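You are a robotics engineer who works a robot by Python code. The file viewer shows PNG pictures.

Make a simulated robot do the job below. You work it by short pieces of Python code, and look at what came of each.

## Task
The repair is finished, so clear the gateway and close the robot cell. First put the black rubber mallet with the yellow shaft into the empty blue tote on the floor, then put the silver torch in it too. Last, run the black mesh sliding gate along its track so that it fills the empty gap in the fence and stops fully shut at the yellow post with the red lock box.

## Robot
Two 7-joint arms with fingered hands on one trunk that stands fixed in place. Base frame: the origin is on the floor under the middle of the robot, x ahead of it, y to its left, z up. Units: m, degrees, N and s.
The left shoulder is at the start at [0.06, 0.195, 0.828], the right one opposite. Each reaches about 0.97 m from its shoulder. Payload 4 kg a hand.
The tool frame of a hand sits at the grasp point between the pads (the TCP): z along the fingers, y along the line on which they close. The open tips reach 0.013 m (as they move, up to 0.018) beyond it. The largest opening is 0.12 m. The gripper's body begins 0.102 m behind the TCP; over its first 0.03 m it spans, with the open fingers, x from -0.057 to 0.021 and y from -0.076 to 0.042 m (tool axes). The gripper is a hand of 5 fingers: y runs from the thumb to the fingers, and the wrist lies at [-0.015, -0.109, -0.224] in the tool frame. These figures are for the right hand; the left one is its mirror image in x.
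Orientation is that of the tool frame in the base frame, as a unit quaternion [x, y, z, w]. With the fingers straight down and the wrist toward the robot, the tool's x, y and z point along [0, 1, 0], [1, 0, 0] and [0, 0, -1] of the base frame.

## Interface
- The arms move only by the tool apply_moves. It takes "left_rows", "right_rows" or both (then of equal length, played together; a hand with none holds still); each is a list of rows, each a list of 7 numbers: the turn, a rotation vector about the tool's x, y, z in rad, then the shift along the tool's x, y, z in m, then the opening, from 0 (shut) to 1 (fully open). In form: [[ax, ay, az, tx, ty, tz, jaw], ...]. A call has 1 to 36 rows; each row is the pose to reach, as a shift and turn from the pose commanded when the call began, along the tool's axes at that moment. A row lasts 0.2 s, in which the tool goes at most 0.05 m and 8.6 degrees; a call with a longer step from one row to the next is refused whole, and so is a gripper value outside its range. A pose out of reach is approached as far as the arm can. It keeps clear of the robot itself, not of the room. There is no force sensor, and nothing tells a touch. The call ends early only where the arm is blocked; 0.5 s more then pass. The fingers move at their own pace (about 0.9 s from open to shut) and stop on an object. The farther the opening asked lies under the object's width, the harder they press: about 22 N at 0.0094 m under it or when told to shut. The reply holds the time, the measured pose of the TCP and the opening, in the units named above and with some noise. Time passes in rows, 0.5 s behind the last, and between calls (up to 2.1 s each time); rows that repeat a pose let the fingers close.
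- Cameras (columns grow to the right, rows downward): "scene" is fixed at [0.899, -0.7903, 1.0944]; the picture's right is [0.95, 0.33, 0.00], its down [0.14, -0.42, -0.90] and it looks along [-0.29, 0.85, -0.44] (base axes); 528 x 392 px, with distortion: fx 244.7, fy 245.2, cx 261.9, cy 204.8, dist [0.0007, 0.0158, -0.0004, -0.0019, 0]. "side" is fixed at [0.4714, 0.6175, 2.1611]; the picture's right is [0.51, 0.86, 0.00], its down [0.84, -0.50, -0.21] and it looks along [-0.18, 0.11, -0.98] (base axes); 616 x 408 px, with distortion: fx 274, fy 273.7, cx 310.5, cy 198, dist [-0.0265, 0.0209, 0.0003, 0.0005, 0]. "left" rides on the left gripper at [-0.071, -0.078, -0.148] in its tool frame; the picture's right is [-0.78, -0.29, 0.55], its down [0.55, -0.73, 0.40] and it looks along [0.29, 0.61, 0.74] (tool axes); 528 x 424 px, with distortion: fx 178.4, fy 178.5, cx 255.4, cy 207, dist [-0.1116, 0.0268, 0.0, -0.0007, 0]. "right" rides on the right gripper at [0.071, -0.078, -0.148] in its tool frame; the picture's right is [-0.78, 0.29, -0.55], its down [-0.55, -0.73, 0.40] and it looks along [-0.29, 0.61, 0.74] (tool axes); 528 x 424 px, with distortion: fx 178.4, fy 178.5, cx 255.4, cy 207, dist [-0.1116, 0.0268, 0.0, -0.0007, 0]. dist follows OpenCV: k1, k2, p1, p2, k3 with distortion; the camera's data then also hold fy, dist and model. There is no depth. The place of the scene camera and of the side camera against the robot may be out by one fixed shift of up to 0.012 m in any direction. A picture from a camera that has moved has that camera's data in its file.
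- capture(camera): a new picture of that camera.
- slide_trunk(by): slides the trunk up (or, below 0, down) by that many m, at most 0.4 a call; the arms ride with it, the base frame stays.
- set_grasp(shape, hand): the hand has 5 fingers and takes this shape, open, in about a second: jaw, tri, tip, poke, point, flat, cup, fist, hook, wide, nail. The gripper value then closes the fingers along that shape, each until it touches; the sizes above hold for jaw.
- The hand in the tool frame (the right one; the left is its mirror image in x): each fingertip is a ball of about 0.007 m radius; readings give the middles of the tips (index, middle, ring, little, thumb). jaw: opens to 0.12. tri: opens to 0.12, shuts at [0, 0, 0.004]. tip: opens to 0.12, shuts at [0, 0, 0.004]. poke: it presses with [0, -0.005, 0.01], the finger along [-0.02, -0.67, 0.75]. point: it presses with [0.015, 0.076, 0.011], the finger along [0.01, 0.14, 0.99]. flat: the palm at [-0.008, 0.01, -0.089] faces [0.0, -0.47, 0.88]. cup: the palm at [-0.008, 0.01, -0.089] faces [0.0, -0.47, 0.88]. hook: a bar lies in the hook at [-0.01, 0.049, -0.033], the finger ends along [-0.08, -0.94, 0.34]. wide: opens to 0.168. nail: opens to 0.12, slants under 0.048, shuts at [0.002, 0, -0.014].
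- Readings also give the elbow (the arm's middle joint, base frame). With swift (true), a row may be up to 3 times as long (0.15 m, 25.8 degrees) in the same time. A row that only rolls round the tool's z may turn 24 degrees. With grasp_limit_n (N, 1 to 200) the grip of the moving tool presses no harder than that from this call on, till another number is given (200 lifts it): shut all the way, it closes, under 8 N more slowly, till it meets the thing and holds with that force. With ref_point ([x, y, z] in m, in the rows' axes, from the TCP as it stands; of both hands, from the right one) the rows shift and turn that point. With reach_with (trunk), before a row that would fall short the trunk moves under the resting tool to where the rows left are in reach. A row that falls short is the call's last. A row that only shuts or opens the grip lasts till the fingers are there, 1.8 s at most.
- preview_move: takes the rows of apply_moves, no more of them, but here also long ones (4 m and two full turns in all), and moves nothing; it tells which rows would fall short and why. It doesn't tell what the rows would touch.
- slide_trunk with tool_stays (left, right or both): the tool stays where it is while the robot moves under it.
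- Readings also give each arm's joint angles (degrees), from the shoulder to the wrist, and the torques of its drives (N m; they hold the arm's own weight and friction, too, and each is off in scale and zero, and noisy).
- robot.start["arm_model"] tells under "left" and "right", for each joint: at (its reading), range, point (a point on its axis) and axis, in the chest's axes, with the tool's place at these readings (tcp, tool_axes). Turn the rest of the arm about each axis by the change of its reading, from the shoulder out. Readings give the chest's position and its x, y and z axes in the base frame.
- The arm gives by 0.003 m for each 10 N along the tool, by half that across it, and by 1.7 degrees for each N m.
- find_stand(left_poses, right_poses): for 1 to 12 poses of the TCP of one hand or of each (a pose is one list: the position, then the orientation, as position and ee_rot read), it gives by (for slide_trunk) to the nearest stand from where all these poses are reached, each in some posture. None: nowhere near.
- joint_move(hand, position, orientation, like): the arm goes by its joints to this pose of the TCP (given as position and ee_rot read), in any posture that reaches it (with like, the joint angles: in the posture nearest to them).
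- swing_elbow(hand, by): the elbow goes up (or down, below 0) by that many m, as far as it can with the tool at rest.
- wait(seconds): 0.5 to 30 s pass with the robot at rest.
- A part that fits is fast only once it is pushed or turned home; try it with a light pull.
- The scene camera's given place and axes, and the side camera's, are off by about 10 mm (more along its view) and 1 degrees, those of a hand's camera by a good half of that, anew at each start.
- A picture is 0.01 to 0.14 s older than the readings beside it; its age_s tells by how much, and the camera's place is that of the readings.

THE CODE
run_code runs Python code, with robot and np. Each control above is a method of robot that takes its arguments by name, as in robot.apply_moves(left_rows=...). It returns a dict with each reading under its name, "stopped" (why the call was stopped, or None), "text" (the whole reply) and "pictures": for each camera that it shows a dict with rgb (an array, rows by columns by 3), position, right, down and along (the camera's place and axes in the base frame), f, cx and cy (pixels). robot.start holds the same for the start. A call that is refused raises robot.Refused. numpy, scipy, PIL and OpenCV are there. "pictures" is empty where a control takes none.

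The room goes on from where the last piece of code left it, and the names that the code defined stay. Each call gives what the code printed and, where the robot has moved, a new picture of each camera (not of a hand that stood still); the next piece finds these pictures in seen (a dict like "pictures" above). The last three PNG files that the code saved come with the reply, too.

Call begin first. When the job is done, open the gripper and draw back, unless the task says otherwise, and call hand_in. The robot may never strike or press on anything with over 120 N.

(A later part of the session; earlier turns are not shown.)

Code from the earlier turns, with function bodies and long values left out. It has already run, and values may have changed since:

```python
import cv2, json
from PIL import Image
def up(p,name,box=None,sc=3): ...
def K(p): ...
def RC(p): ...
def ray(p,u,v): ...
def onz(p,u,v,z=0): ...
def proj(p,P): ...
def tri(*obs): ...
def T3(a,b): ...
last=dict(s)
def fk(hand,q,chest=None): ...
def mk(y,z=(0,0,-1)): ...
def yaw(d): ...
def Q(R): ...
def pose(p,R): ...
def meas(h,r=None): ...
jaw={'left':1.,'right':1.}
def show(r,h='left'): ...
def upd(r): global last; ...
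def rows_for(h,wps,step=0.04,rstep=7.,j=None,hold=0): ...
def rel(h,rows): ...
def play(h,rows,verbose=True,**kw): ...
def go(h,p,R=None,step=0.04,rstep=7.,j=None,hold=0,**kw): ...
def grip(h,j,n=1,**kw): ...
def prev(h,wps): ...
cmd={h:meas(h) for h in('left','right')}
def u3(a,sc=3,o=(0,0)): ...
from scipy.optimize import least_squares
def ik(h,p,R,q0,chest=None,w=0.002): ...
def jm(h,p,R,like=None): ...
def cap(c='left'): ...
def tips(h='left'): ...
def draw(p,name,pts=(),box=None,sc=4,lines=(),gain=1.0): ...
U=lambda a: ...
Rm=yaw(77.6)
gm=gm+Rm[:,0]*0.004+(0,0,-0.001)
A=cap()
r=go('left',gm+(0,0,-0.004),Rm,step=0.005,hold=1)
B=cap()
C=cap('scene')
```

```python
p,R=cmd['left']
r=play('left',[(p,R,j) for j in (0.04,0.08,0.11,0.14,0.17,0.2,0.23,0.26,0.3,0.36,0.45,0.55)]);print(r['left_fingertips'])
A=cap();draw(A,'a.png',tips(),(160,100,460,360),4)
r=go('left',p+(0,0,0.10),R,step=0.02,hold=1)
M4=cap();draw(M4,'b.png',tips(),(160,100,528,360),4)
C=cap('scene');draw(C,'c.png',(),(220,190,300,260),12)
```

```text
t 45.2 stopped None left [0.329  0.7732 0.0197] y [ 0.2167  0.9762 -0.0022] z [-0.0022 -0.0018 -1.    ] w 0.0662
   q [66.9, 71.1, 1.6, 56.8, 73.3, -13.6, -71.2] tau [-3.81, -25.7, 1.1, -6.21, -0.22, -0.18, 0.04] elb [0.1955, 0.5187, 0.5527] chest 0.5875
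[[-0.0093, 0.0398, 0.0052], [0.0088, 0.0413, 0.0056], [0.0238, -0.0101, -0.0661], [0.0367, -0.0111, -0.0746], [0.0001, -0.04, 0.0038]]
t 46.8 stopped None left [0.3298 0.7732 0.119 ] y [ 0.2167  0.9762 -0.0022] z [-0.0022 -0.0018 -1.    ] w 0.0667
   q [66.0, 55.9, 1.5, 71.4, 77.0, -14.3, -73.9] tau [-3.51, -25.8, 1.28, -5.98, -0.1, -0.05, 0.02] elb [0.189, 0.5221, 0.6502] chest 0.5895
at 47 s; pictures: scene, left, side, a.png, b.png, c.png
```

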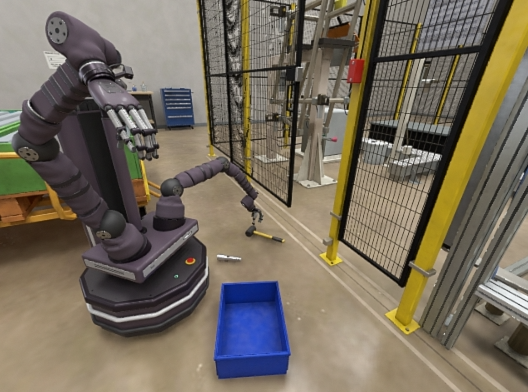

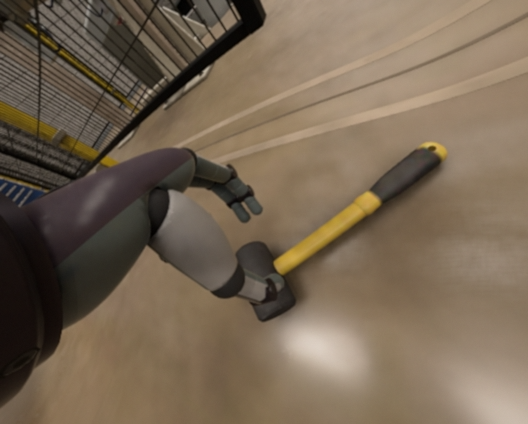

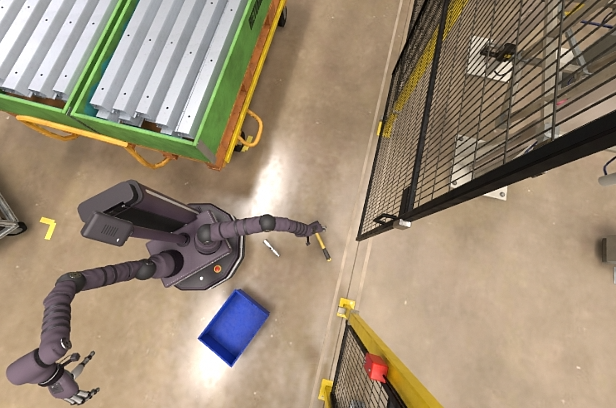

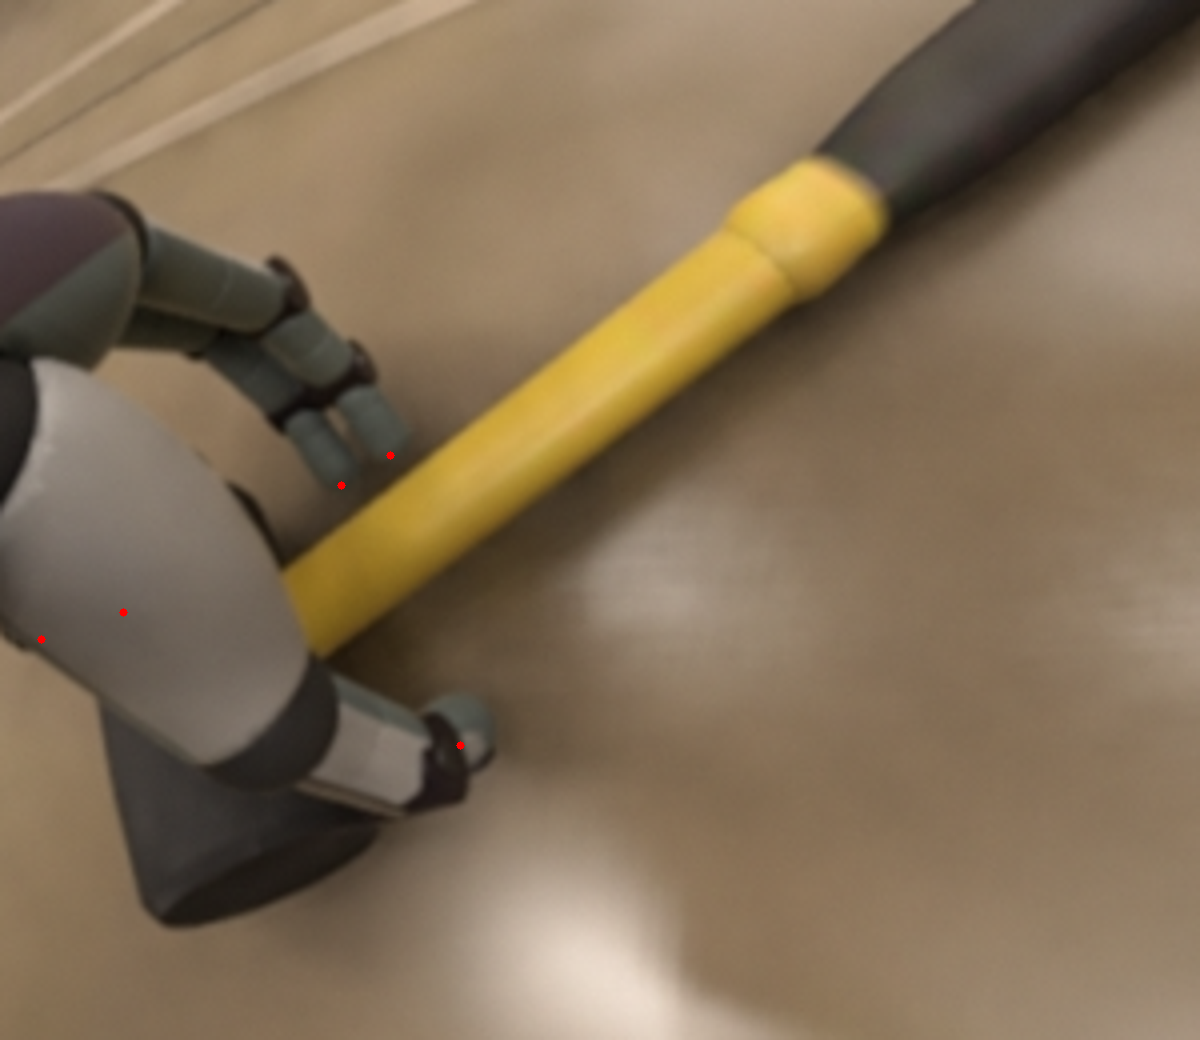

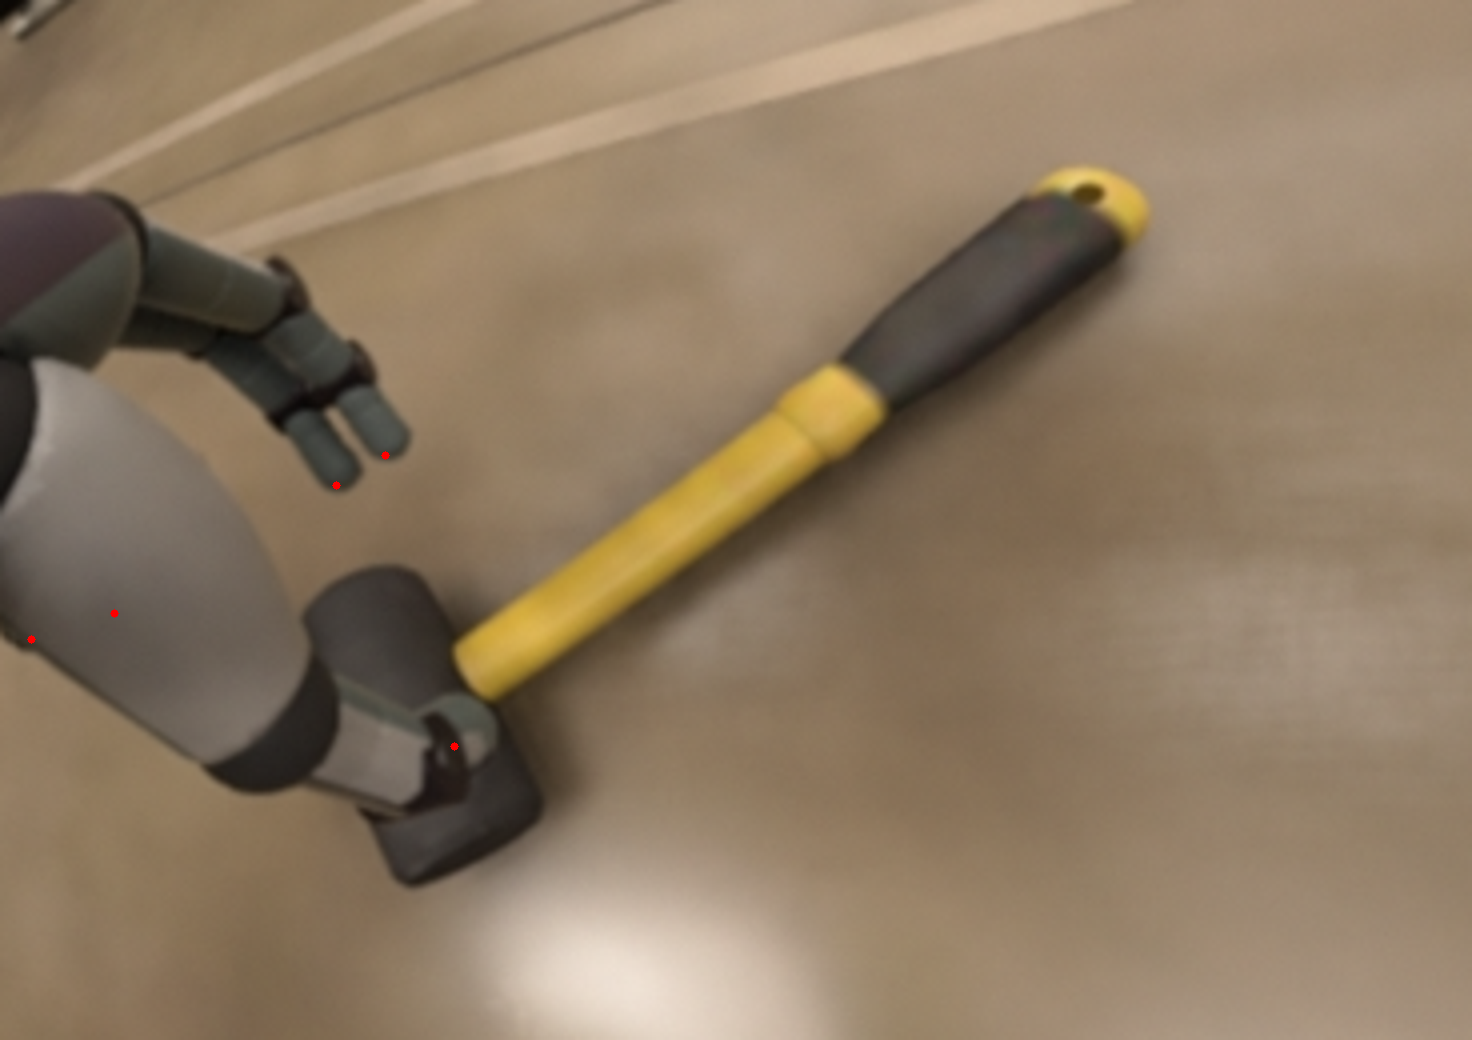

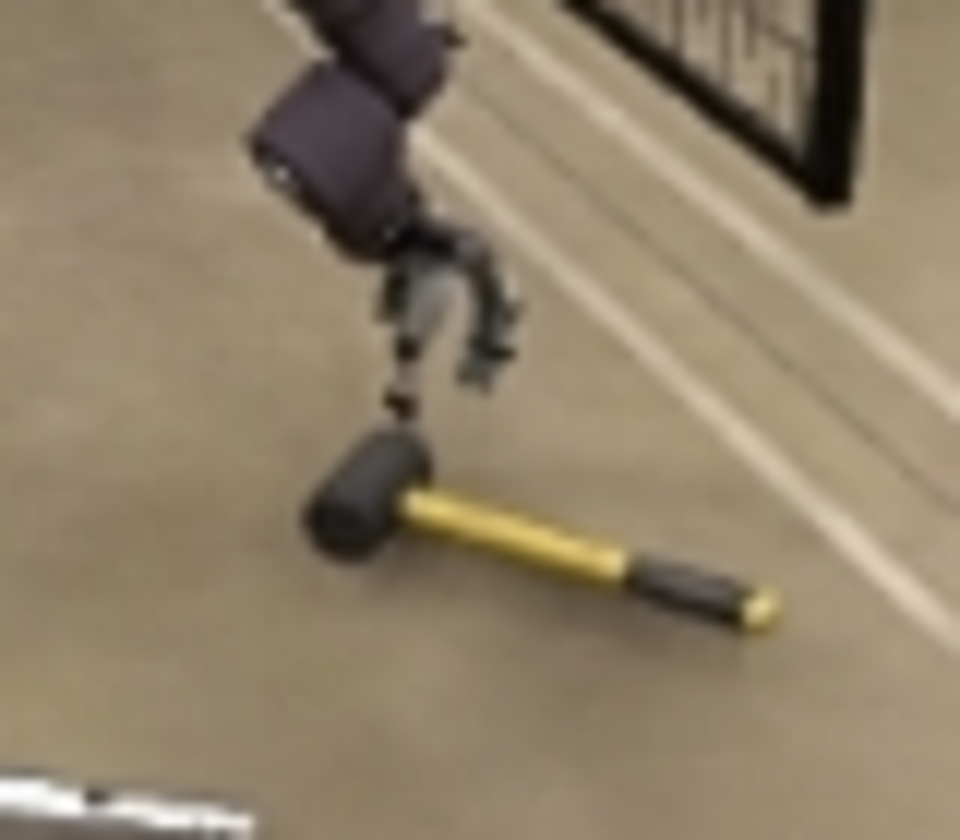

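```python
Rr=yaw(35)
r=prev('right',[((0.66,-0.45,0.93),Rr)])
r=go('right',(0.66,-0.45,0.93),Rr,hold=1)
def prof(h='right'):
    C=cap('scene');p,R=meas(h)
    # rectify to the tool's y-z plane, 0.5 mm per px
    ys=np.arange(-0.13,0.13,0.0005);zs=np.arange(-0.17,0.04,0.0005)
    Y,Z=np.meshgrid(ys,zs);P=p+Y.reshape(-1,1)*R[:,1]+Z.reshape(-1,1)*R[:,2]
    uv=proj(C,P).reshape(Y.shape+(2,)).astype(np.float32)
    im=cv2.remap(C['rgb'],uv[...,0],uv[...,1],cv2.INTER_CUBIC)
    im=(255*(im/255.)**0.7).astype(np.uint8)
    for t in last[h+'_fingertips']: cv2.circle(im,(int((t[1]+0.13)/0.0005),int((t[2]+0.17)/0.0005)),3,(255,0,0),-1)
    cv2.drawMarker(im,(260,340),(0,255,0))
    return im
ims=[]
for j in (1.0,0.85,0.45,0.2):
    grip('right',j,verbose=False);ims.append(prof())
Image.fromarray(np.vstack([np.hstack(ims[:2]),np.hstack(ims[2:])])).save('a.png')
```

```text
right hand would fall short: row 1, 2 (row 1: the arm is stretched; short by 0.008 m and 2.0 degrees; the last pose is in reach with the trunk moved by 0.3 m; with reach_with the robot looks for a place from which the rows are in reach)
right fingertips at the last pose, as now bent (base frame): [[0.712, -0.406, 0.925], [0.722, -0.42, 0.925], [0.732, -0.433, 0.93], [0.742, -0.445, 0.948], [0.605, -0.488, 0.928]]
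!! t: 49.1
left_position: [0.3299, 0.7733, 0.1187]
left_ee_rot: [0.109, 0.994, -0.001, -0.001]
left_grip_width: 0.0667
left_shape: tri
left_fingertips: [[-0.0093, 0.0398, 0.0052], [0.0088, 0.0413, 0.0056], [0.0238, -0.0101, -0.0661], [0.0367, -0.0111, -0.0746], [0.0001, -0.04, 0.0038]]
left_joint angles: [66.0, 55.6, 1.4, 71.6, 77.4, -14.2, -74.3]
left_joint torques: [-3.46, -25.5, 1.28, -6.44, -0.12, -0.11, 0.01]
left_elbow: [0.188, 0.5184, 0.6502]
right_position: [0.5332, -0.3855, 0.9391]
right_ee_rot: [0.654, 0.757, 0.002, 0.002]
right_grip_width: 0.1198
right_shape: jaw
right_fingertips: [[0.0064, 0.0667, 0.0051], [-0.0111, 0.067, 0.0055], [-0.0268, 0.0678, 0.0], [-0.0434, 0.0693, -0.0186], [0.0003, -0.0666, 0.0018]]
right_joint angles: [-5.9, 23.0, 6.7, 17.4, -20.9, 103.1, -15.4]
right_joint torques: [-4.06, -13.72, 1.62, -5.07, -0.48, -0.97, -0.06]
right_elbow: [0.2332, -0.2804, 0.8868]
right hand out of reach, approached as far as the arm can: row 4 (row 4: the arm is stretched; short by 0.009 m and 2.0 degrees)
right joints allow a turn about the tool's z of: [0.0, 0.0]
trunk travel left (down, up): [-0.01, 0.58]
chest position: [0.0002, 0.001, 0.5876]
chest axes: [[1.0, 0.0, -0.0014], [0.0, 1.0, -0.001], [0.0014, 0.001, 1.0]]
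at 53 s; pictures: scene, right, side, a.png
```

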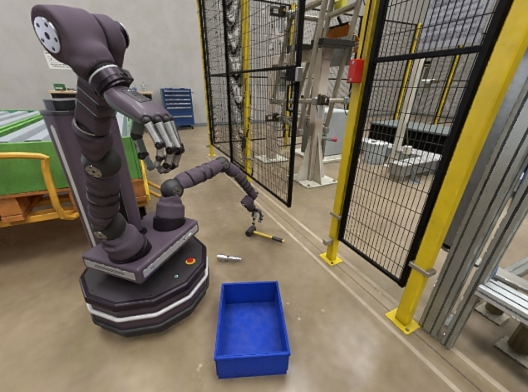

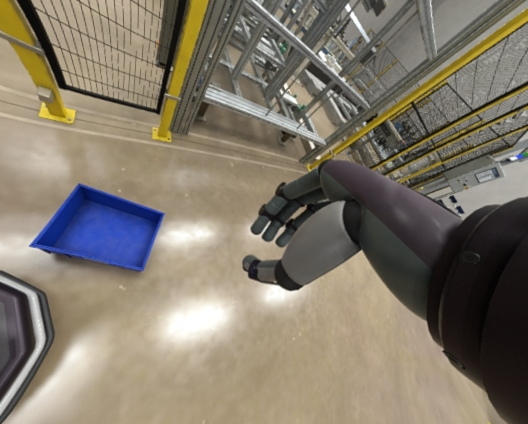

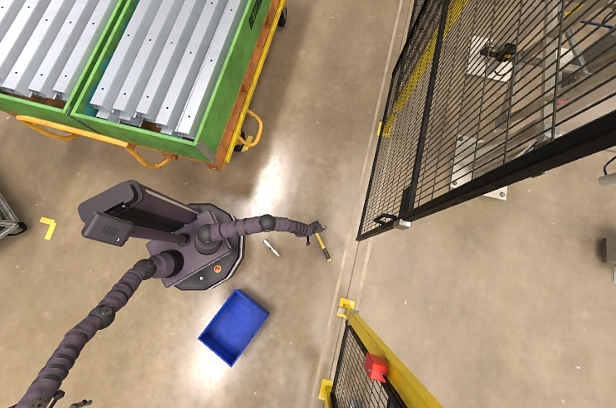

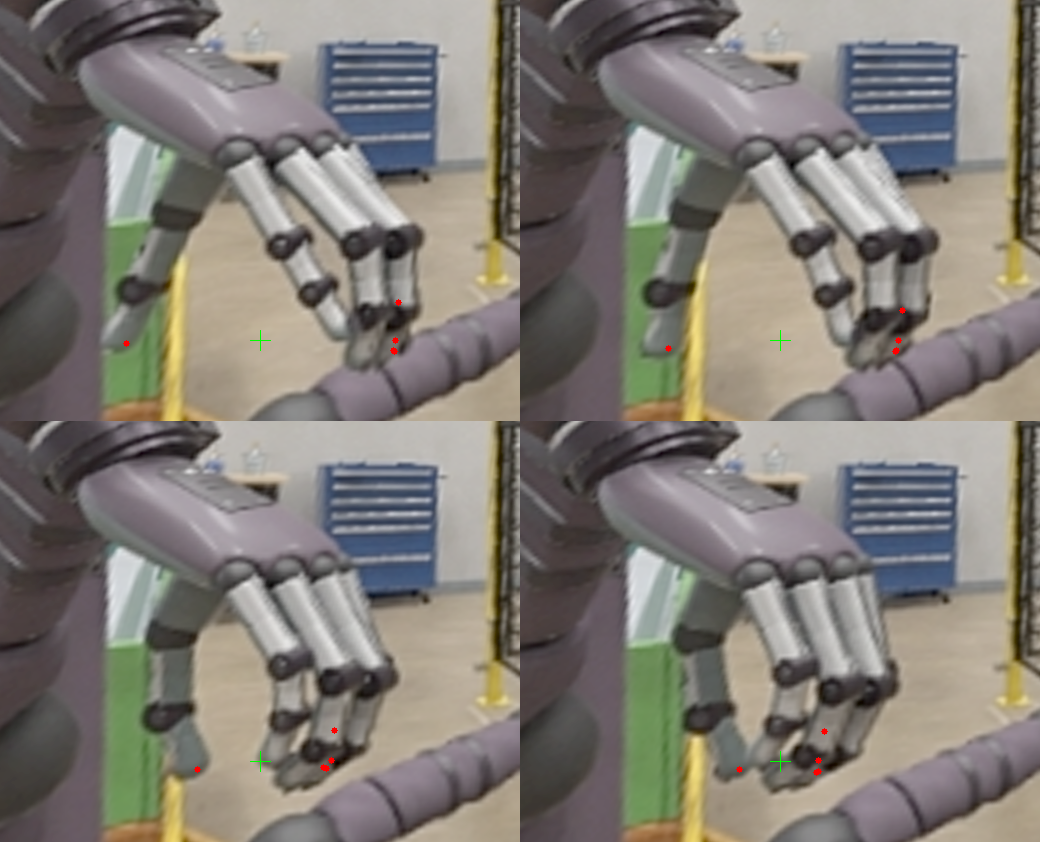

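```python
r=go('right',(0.40,-0.36,0.90),yaw(-15),j=1.0)
r=upd(robot.set_grasp(shape='wide',hand='left'));print(r['left_fingertips']);jaw['left']=1.0
for j in (0.6,0.8):
    r=grip('left',j);print(r['left_fingertips'])
U4=lambda a:u3(a,4,(160,100))
cor=np.array([-0.004,-0.003,0])
print('neck',onz(M4,*U4((473,677)),0.027)+cor,'collar',onz(M4,*U4((803,432)),0.022)+cor,'hole',onz(M4,*U4((1088,193)),0.024)+cor)
r=go('left',(0.26,0.78,0.13),yaw(84),hold=1)
M5=cap();draw(M5,'a.png',tips(),(160,100,460,360),5)
```

```text
t 55.0 stopped None right [ 0.4007 -0.3638  0.9003] y [ 0.9654 -0.2607  0.0004] z [-0.0004 -0.0028 -1.    ] w 0.1199
   q [-19.1, -17.0, 1.8, 83.9, -36.7, 84.8, 23.2] tau [-0.49, -1.93, 4.75, -7.48, -1.34, -0.93, 0.07] elb [-0.0015, -0.332, 0.907] chest 0.5875
[[-0.006, 0.0891, -0.0121], [0.0108, 0.0896, -0.0107], [0.0277, 0.0803, -0.0124], [0.0492, 0.0814, -0.0261], [0.0003, -0.0902, -0.0146]]
t 58.0 stopped None left [0.3299 0.7733 0.1187] y [ 0.2167  0.9762 -0.0022] z [-0.0022 -0.0018 -1.    ] w 0.1002
   q [65.9, 55.7, 1.4, 71.6, 77.5, -14.2, -74.4] tau [-3.63, -25.62, 1.4, -6.29, -0.18, -0.16, 0.04] elb [0.1888, 0.5164, 0.6501] chest 0.5875
[[-0.006, 0.057, 0.0052], [0.0116, 0.0564, 0.005], [0.0268, 0.0587, -0.0009], [0.0434, 0.0603, -0.0157], [0.0007, -0.0587, 0.004]]
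t 59.2 stopped None left [0.3299 0.7733 0.1187] y [ 0.2167  0.9762 -0.0022] z [-0.0022 -0.0018 -1.    ] w 0.1328
   q [65.9, 55.7, 1.4, 71.6, 77.5, -14.2, -74.4] tau [-3.64, -25.59, 1.29, -6.33, -0.21, -0.16, 0.05] elb [0.1888, 0.5164, 0.6501] chest 0.5875
[[-0.0061, 0.0743, -0.0004], [0.0101, 0.0747, 0.0005], [0.0266, 0.0741, -0.0028], [0.0445, 0.0719, -0.0207], [0.0008, -0.075, -0.0015]]
neck [0.3014 0.7769 0.027 ] collar [0.4416 0.7638 0.022 ] hole [0.5571 0.7541 0.024 ]
t 60.4 stopped None left [0.257  0.7796 0.1312] y [ 0.1018  0.9948 -0.0021] z [-0.0021 -0.0019 -1.    ] w 0.1328
   q [70.6, 51.3, 1.5, 78.5, 68.0, -15.3, -61.7] tau [-3.2, -24.64, 0.67, -6.39, -0.25, -0.3, 0.01] elb [0.1605, 0.5241, 0.6694] chest 0.5875
at 60 s; pictures: scene, right, left, side, a.png
```

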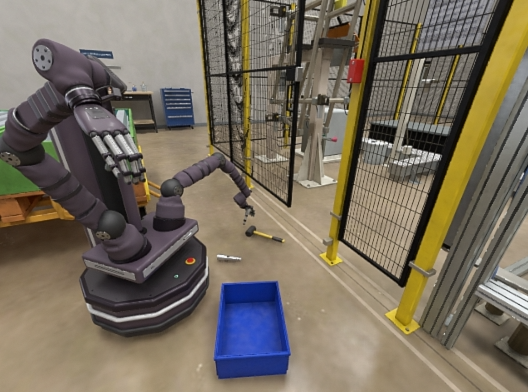

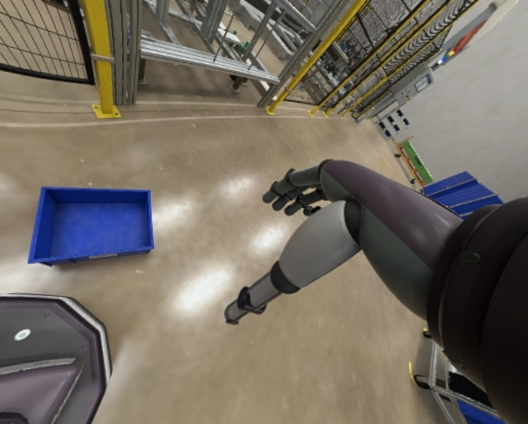

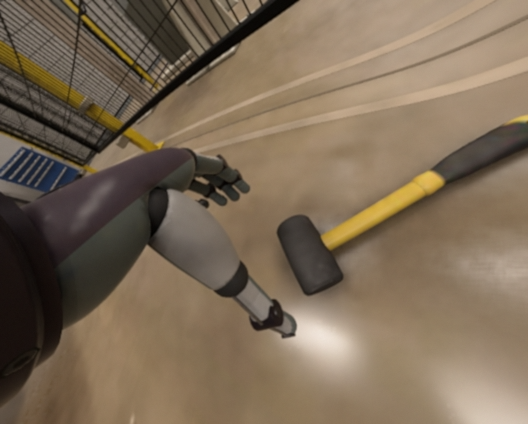

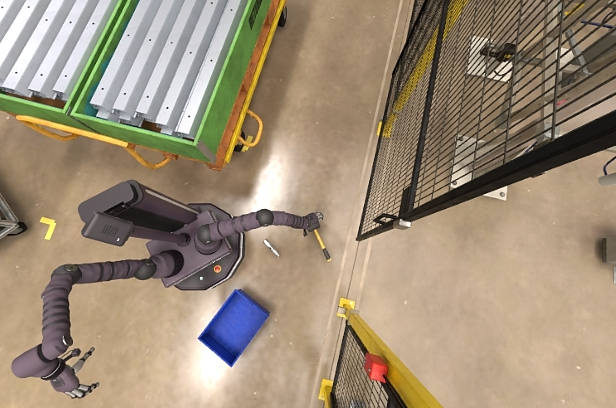

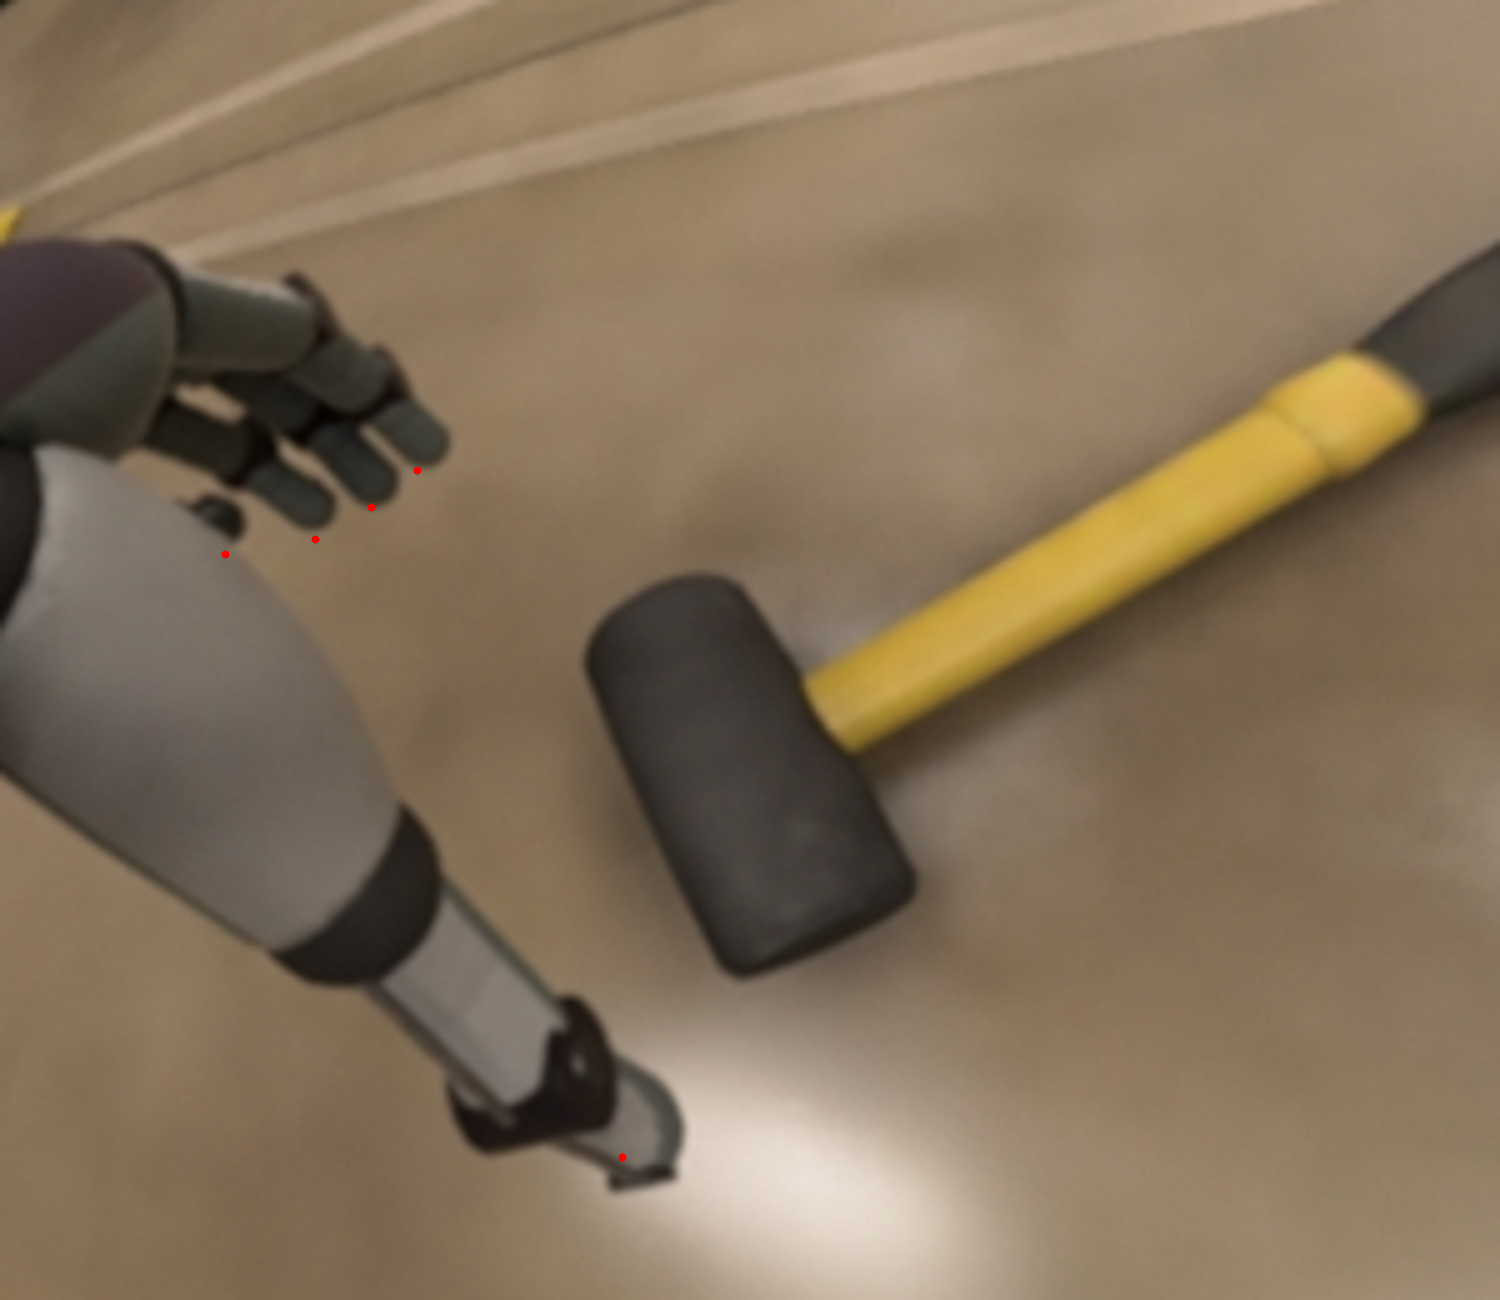

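```python
from scipy.spatial import ConvexHull
out=np.array([U(a) for a in [(586,660),(600,625),(640,590),(700,573),(735,583),(780,650),(870,785),(905,850),(917,882),(905,903),(830,945),(750,977),(728,970),(700,915),(650,805),(610,715)]])
def cyl(x,taper=0.92):
    cx,cy,a,L,r=x;ax=np.array([np.cos(a),np.sin(a),0]);e=np.array([np.sin(a),-np.cos(a),0]);th=np.linspace(0,2*np.pi,48)
    ring=np.outer(np.cos(th),e)+np.outer(np.sin(th),[0,0,1])
    return [np.array([cx,cy,r])+ax*t*L/2+ring*r*k for t,k in((-1,taper),(-.85,1),(.85,1),(1,taper))]
def res(x):
    H=ConvexHull(proj(M5,np.concatenate(cyl(x)))).equations
    return (out@H[:,:2].T+H[:,2]).max(1)
f=least_squares(res,[0.277,0.783,np.radians(85),0.1,0.027],x_scale=[.01,.01,.1,.01,.01]);print(f.x,np.degrees(f.x[2]),f.fun)
draw(M5,'a.png',(),(240,180,380,320),7,lines=cyl(f.x))
print('neck',onz(M5,*U((830,715)),0.028),'collar',onz(M5,*U((1300,438)),0.022))
```

```text
[0.2799 0.7836 1.4852 0.1013 0.028 ] 85.09812900397195 [ 0.467  -0.2187  0.1827 -0.1979  0.1514 -0.4838  0.6705 -0.1925 -0.0224 -0.1096 -0.2742  0.2338  0.599  -0.1864 -0.2823 -0.526 ]
neck [0.3093 0.7796 0.028 ] collar [0.4475 0.7662 0.022 ]
at 60 s; pictures: a.png
```

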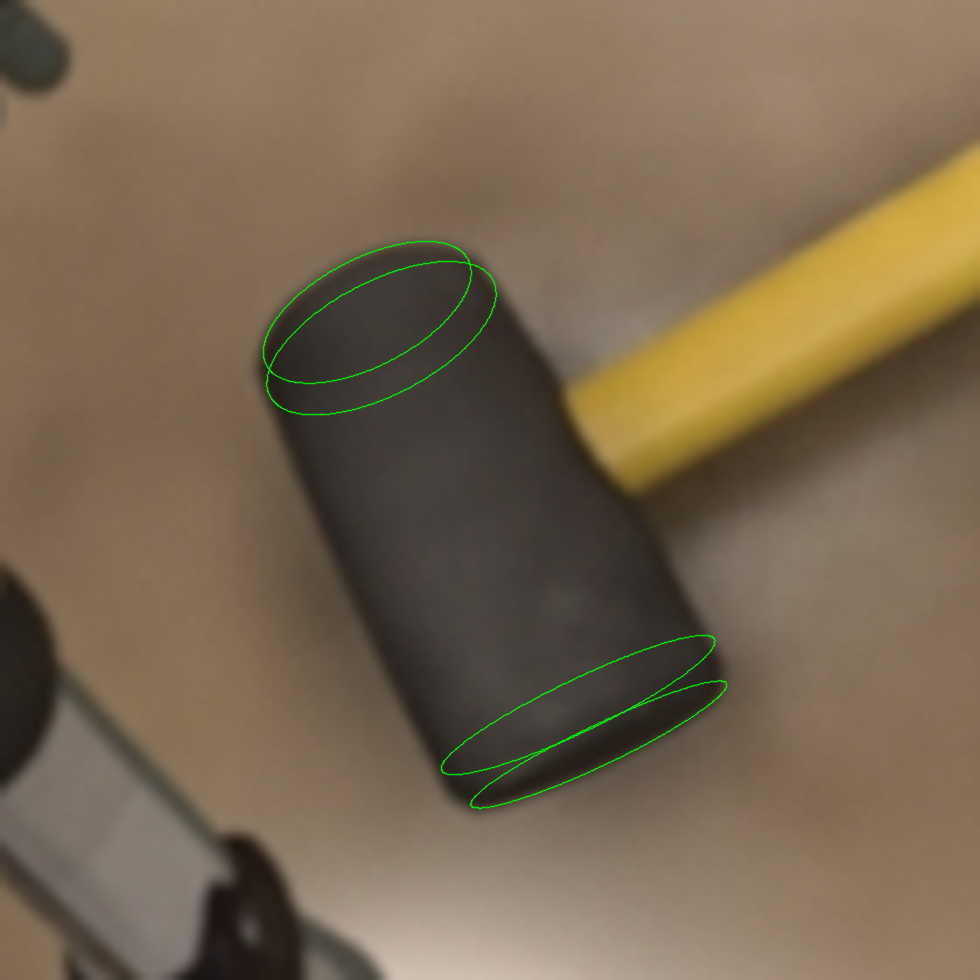

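```python
Rm=yaw(85);gm=np.array((0.2855,0.7792,0.033))
r=go('left',gm+(0,0,0.05),Rm,step=0.025,hold=1)
r=go('left',gm,Rm,step=0.01,hold=1)
A=cap();draw(A,'a.png',tips(),(160,100,460,360),4)
r=grip('left',0.70,2);print(r['left_fingertips'])
B=cap();draw(B,'b.png',tips(),(160,100,460,360),4,gain=1.4)
```

```text
t 61.5 stopped None left [0.2853 0.7789 0.0826] y [ 0.0959  0.9954 -0.0042] z [-0.0042 -0.0038 -1.    ] w 0.1328
   q [69.1, 59.5, 1.9, 70.0, 72.0, -16.9, -64.9] tau [-3.59, -25.31, 1.38, -6.29, -0.34, -0.38, 0.06] elb [0.1751, 0.5253, 0.6221] chest 0.587
t 63.0 stopped None left [0.2851 0.7796 0.034 ] y [ 0.0859  0.9963 -0.0062] z [-0.0043 -0.0058 -1.    ] w 0.1328
   q [69.1, 67.4, 1.4, 62.3, 71.6, -16.6, -64.0] tau [-3.42, -25.14, 1.13, -6.22, -0.33, -0.4, 0.04] elb [0.1828, 0.5259, 0.5734] chest 0.587
t 68.5 stopped None left [0.2853 0.7792 0.0338] y [ 0.0859  0.9963 -0.0062] z [-0.0043 -0.0058 -1.    ] w 0.1126
   q [69.1, 67.4, 1.4, 62.3, 71.4, -16.7, -63.8] tau [-3.19, -26.06, 0.76, -6.22, -0.31, -0.37, 0.04] elb [0.1828, 0.5259, 0.5734] chest 0.587
[[-0.0058, 0.0661, 0.0057], [0.0106, 0.0648, 0.0046], [0.0263, 0.067, 0.0008], [0.0429, 0.0678, -0.0171], [-0.0003, -0.067, 0.0009]]
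at 69 s; pictures: scene, left, side, a.png, b.png
```

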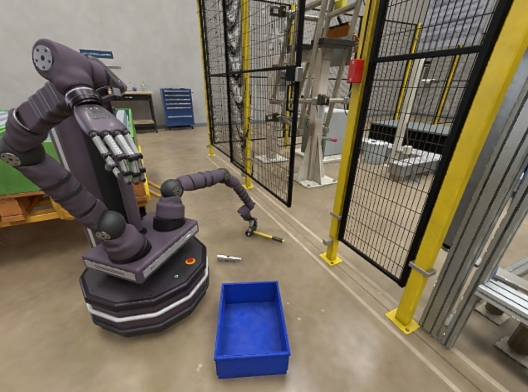

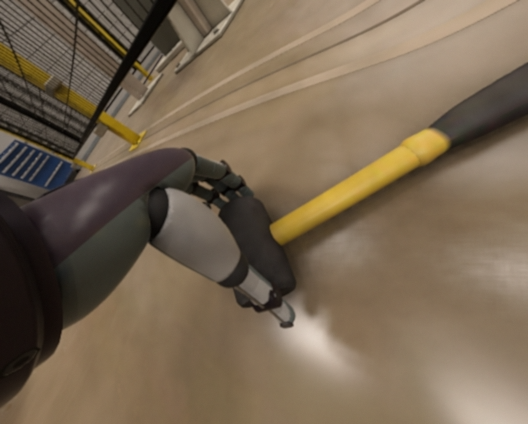

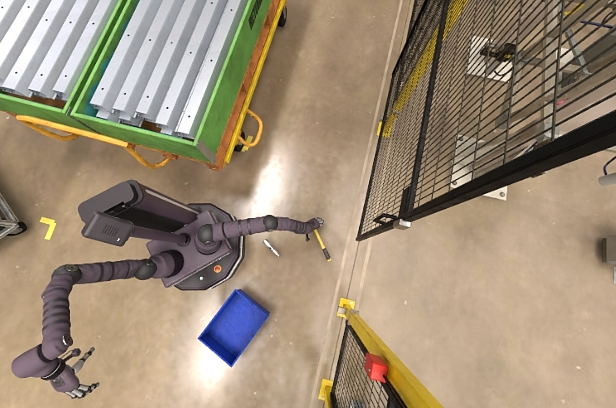

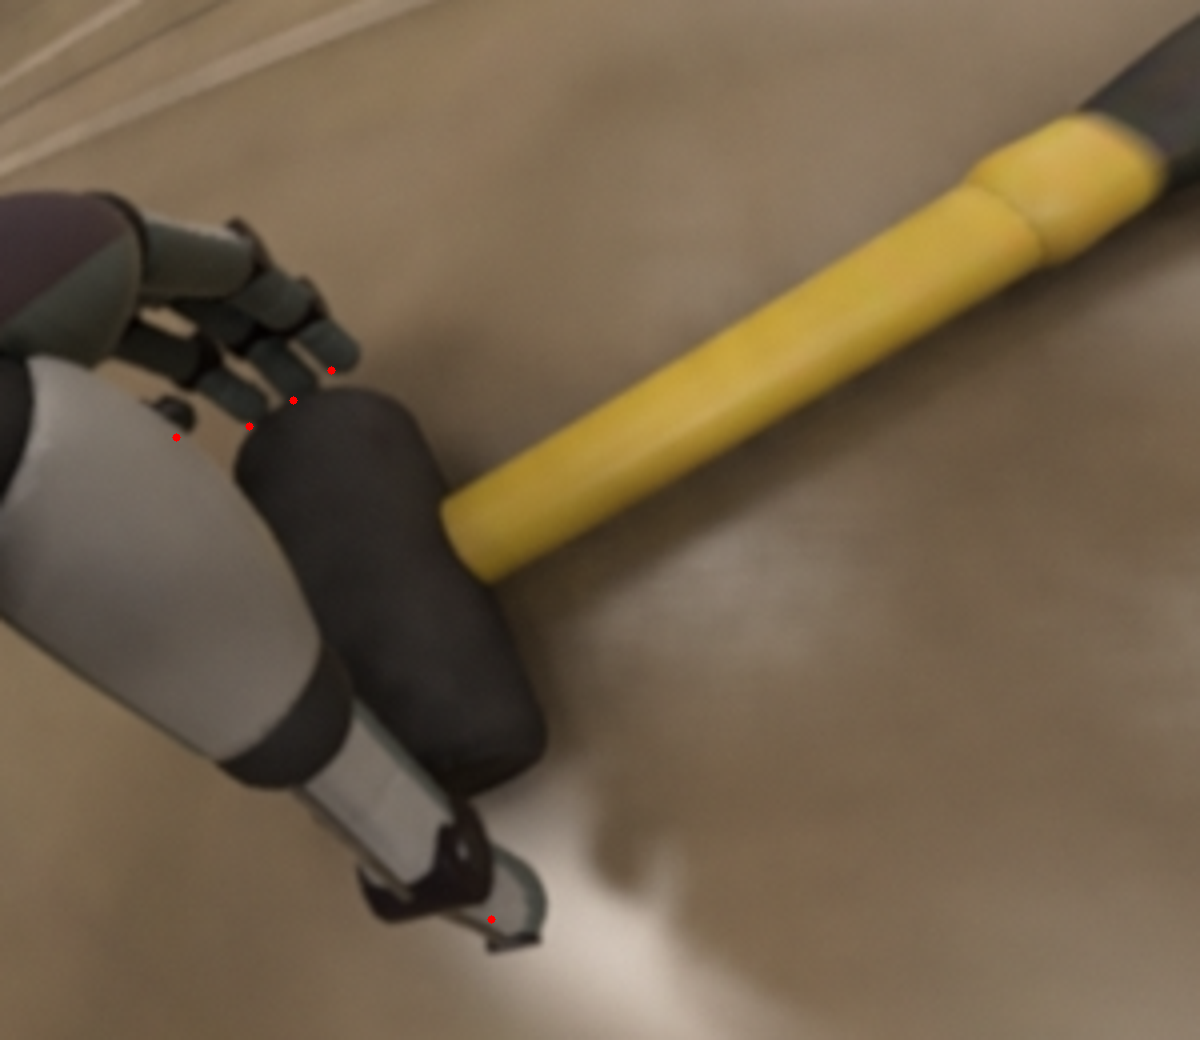

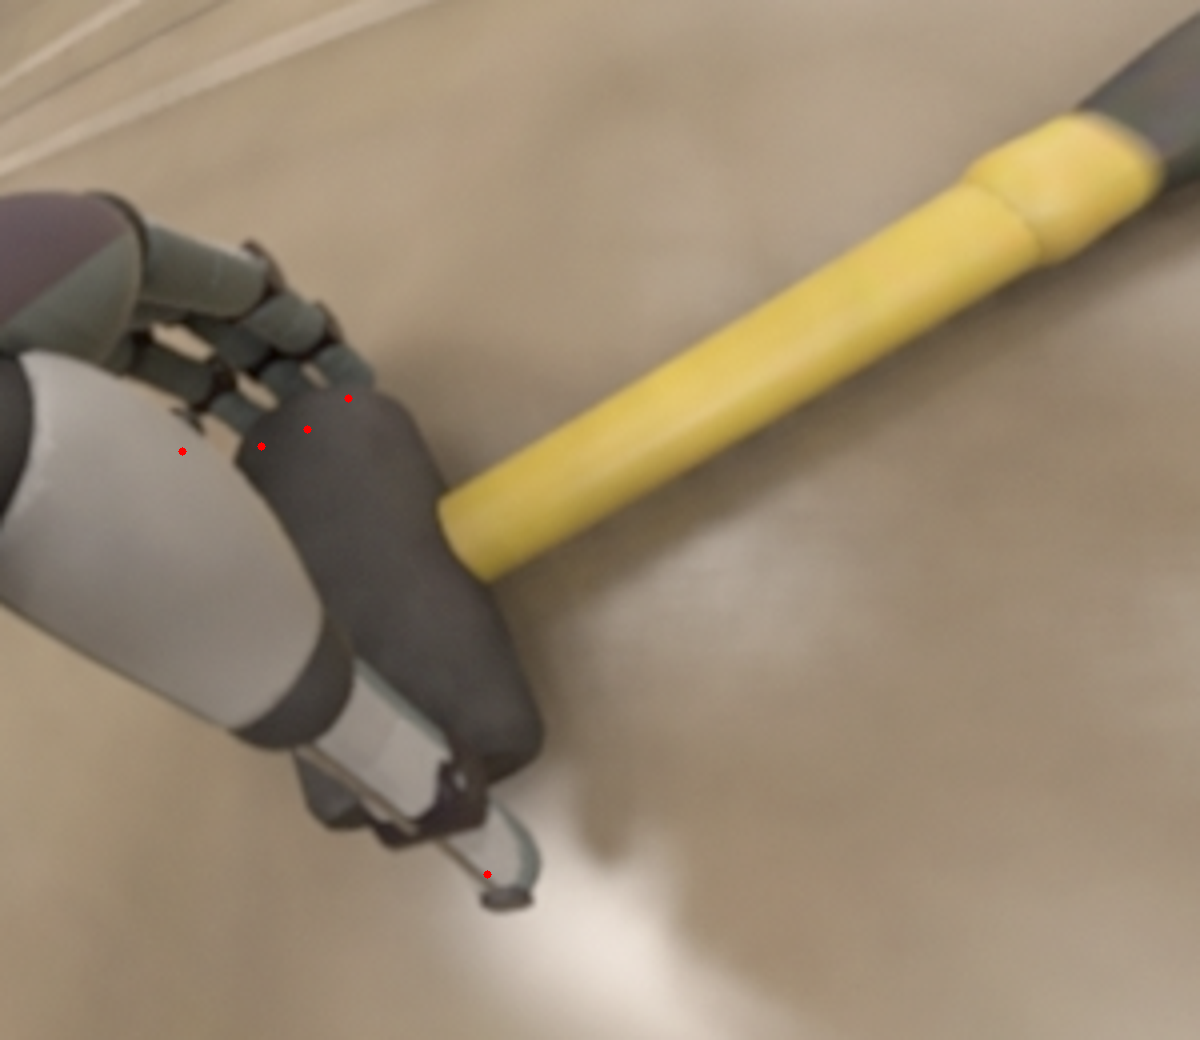

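```python
gm=gm+(0,0,0.004)
r=go('left',gm,Rm,step=0.004,j=0.74,hold=1)
r=grip('left',0.62);print(r['left_fingertips'])
r=grip('left',0.0,2);print(r['left_fingertips'])
A=cap();draw(A,'a.png',tips(),(160,100,460,360),4,gain=1.4)
r=go('left',gm+(0,0,0.03),Rm,step=0.006,hold=2);print(r['left_fingertips'])
B=cap();draw(B,'b.png',tips(),(160,100,460,360),4,gain=1.4)
C=cap('scene');draw(C,'c.png',(),(220,190,300,260),12)
```

```text
t 69.6 stopped None left [0.2857 0.778  0.038 ] y [ 0.0859  0.9963 -0.0062] z [-0.0043 -0.0058 -1.    ] w 0.1233
   q [69.0, 66.7, 1.4, 63.1, 71.3, -16.8, -63.6] tau [-3.32, -26.01, 0.85, -5.91, -0.23, -0.3, 0.01] elb [0.1796, 0.525, 0.5766] chest 0.587
t 70.8 stopped None left [0.286  0.7779 0.0374] y [ 0.0859  0.9963 -0.0061] z [-0.0023 -0.0059 -1.    ] w 0.1058
   q [69.0, 66.6, 1.4, 63.2, 71.3, -16.7, -63.6] tau [-2.75, -25.88, 0.42, -7.18, -0.48, -0.61, 0.05] elb [0.1798, 0.5286, 0.5789] chest 0.587
[[-0.0062, 0.0594, 0.0056], [0.0109, 0.0596, 0.003], [0.0269, 0.0596, 0.0001], [0.0436, 0.0625, -0.0143], [-0.0002, -0.0634, 0.0026]]
t 72.4 stopped None left [0.2854 0.7777 0.0389] y [ 0.0879  0.9961 -0.0042] z [-0.0042 -0.0038 -1.    ] w 0.1102
   q [69.0, 66.7, 1.4, 63.2, 70.8, -16.7, -63.3] tau [-3.87, -25.11, 1.18, -6.45, -0.3, -0.3, 0.19] elb [0.1814, 0.5254, 0.5764] chest 0.5869
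[[-0.0063, 0.0538, 0.0056], [0.0107, 0.0552, 0.0049], [0.027, 0.055, -0.0004], [0.0419, 0.053, -0.0148], [0.0011, -0.0573, 0.0042]]
t 74.0 stopped None left [0.2855 0.7779 0.0678] y [ 0.0859  0.9963 -0.0002] z [-0.004   0.0002 -1.    ] w 0.1089
   q [69.4, 62.3, 2.6, 67.6, 70.7, -17.7, -63.6] tau [-3.86, -29.09, 1.49, -7.22, -0.27, -0.35, 0.11] elb [0.1763, 0.5258, 0.6032] chest 0.5895
[[-0.0063, 0.0538, 0.0056], [0.0107, 0.0552, 0.0049], [0.027, 0.055, -0.0004], [0.0419, 0.053, -0.0148], [-0.0011, -0.0586, 0.004]]
at 74 s; pictures: scene, left, side, a.png, b.png, c.png
```

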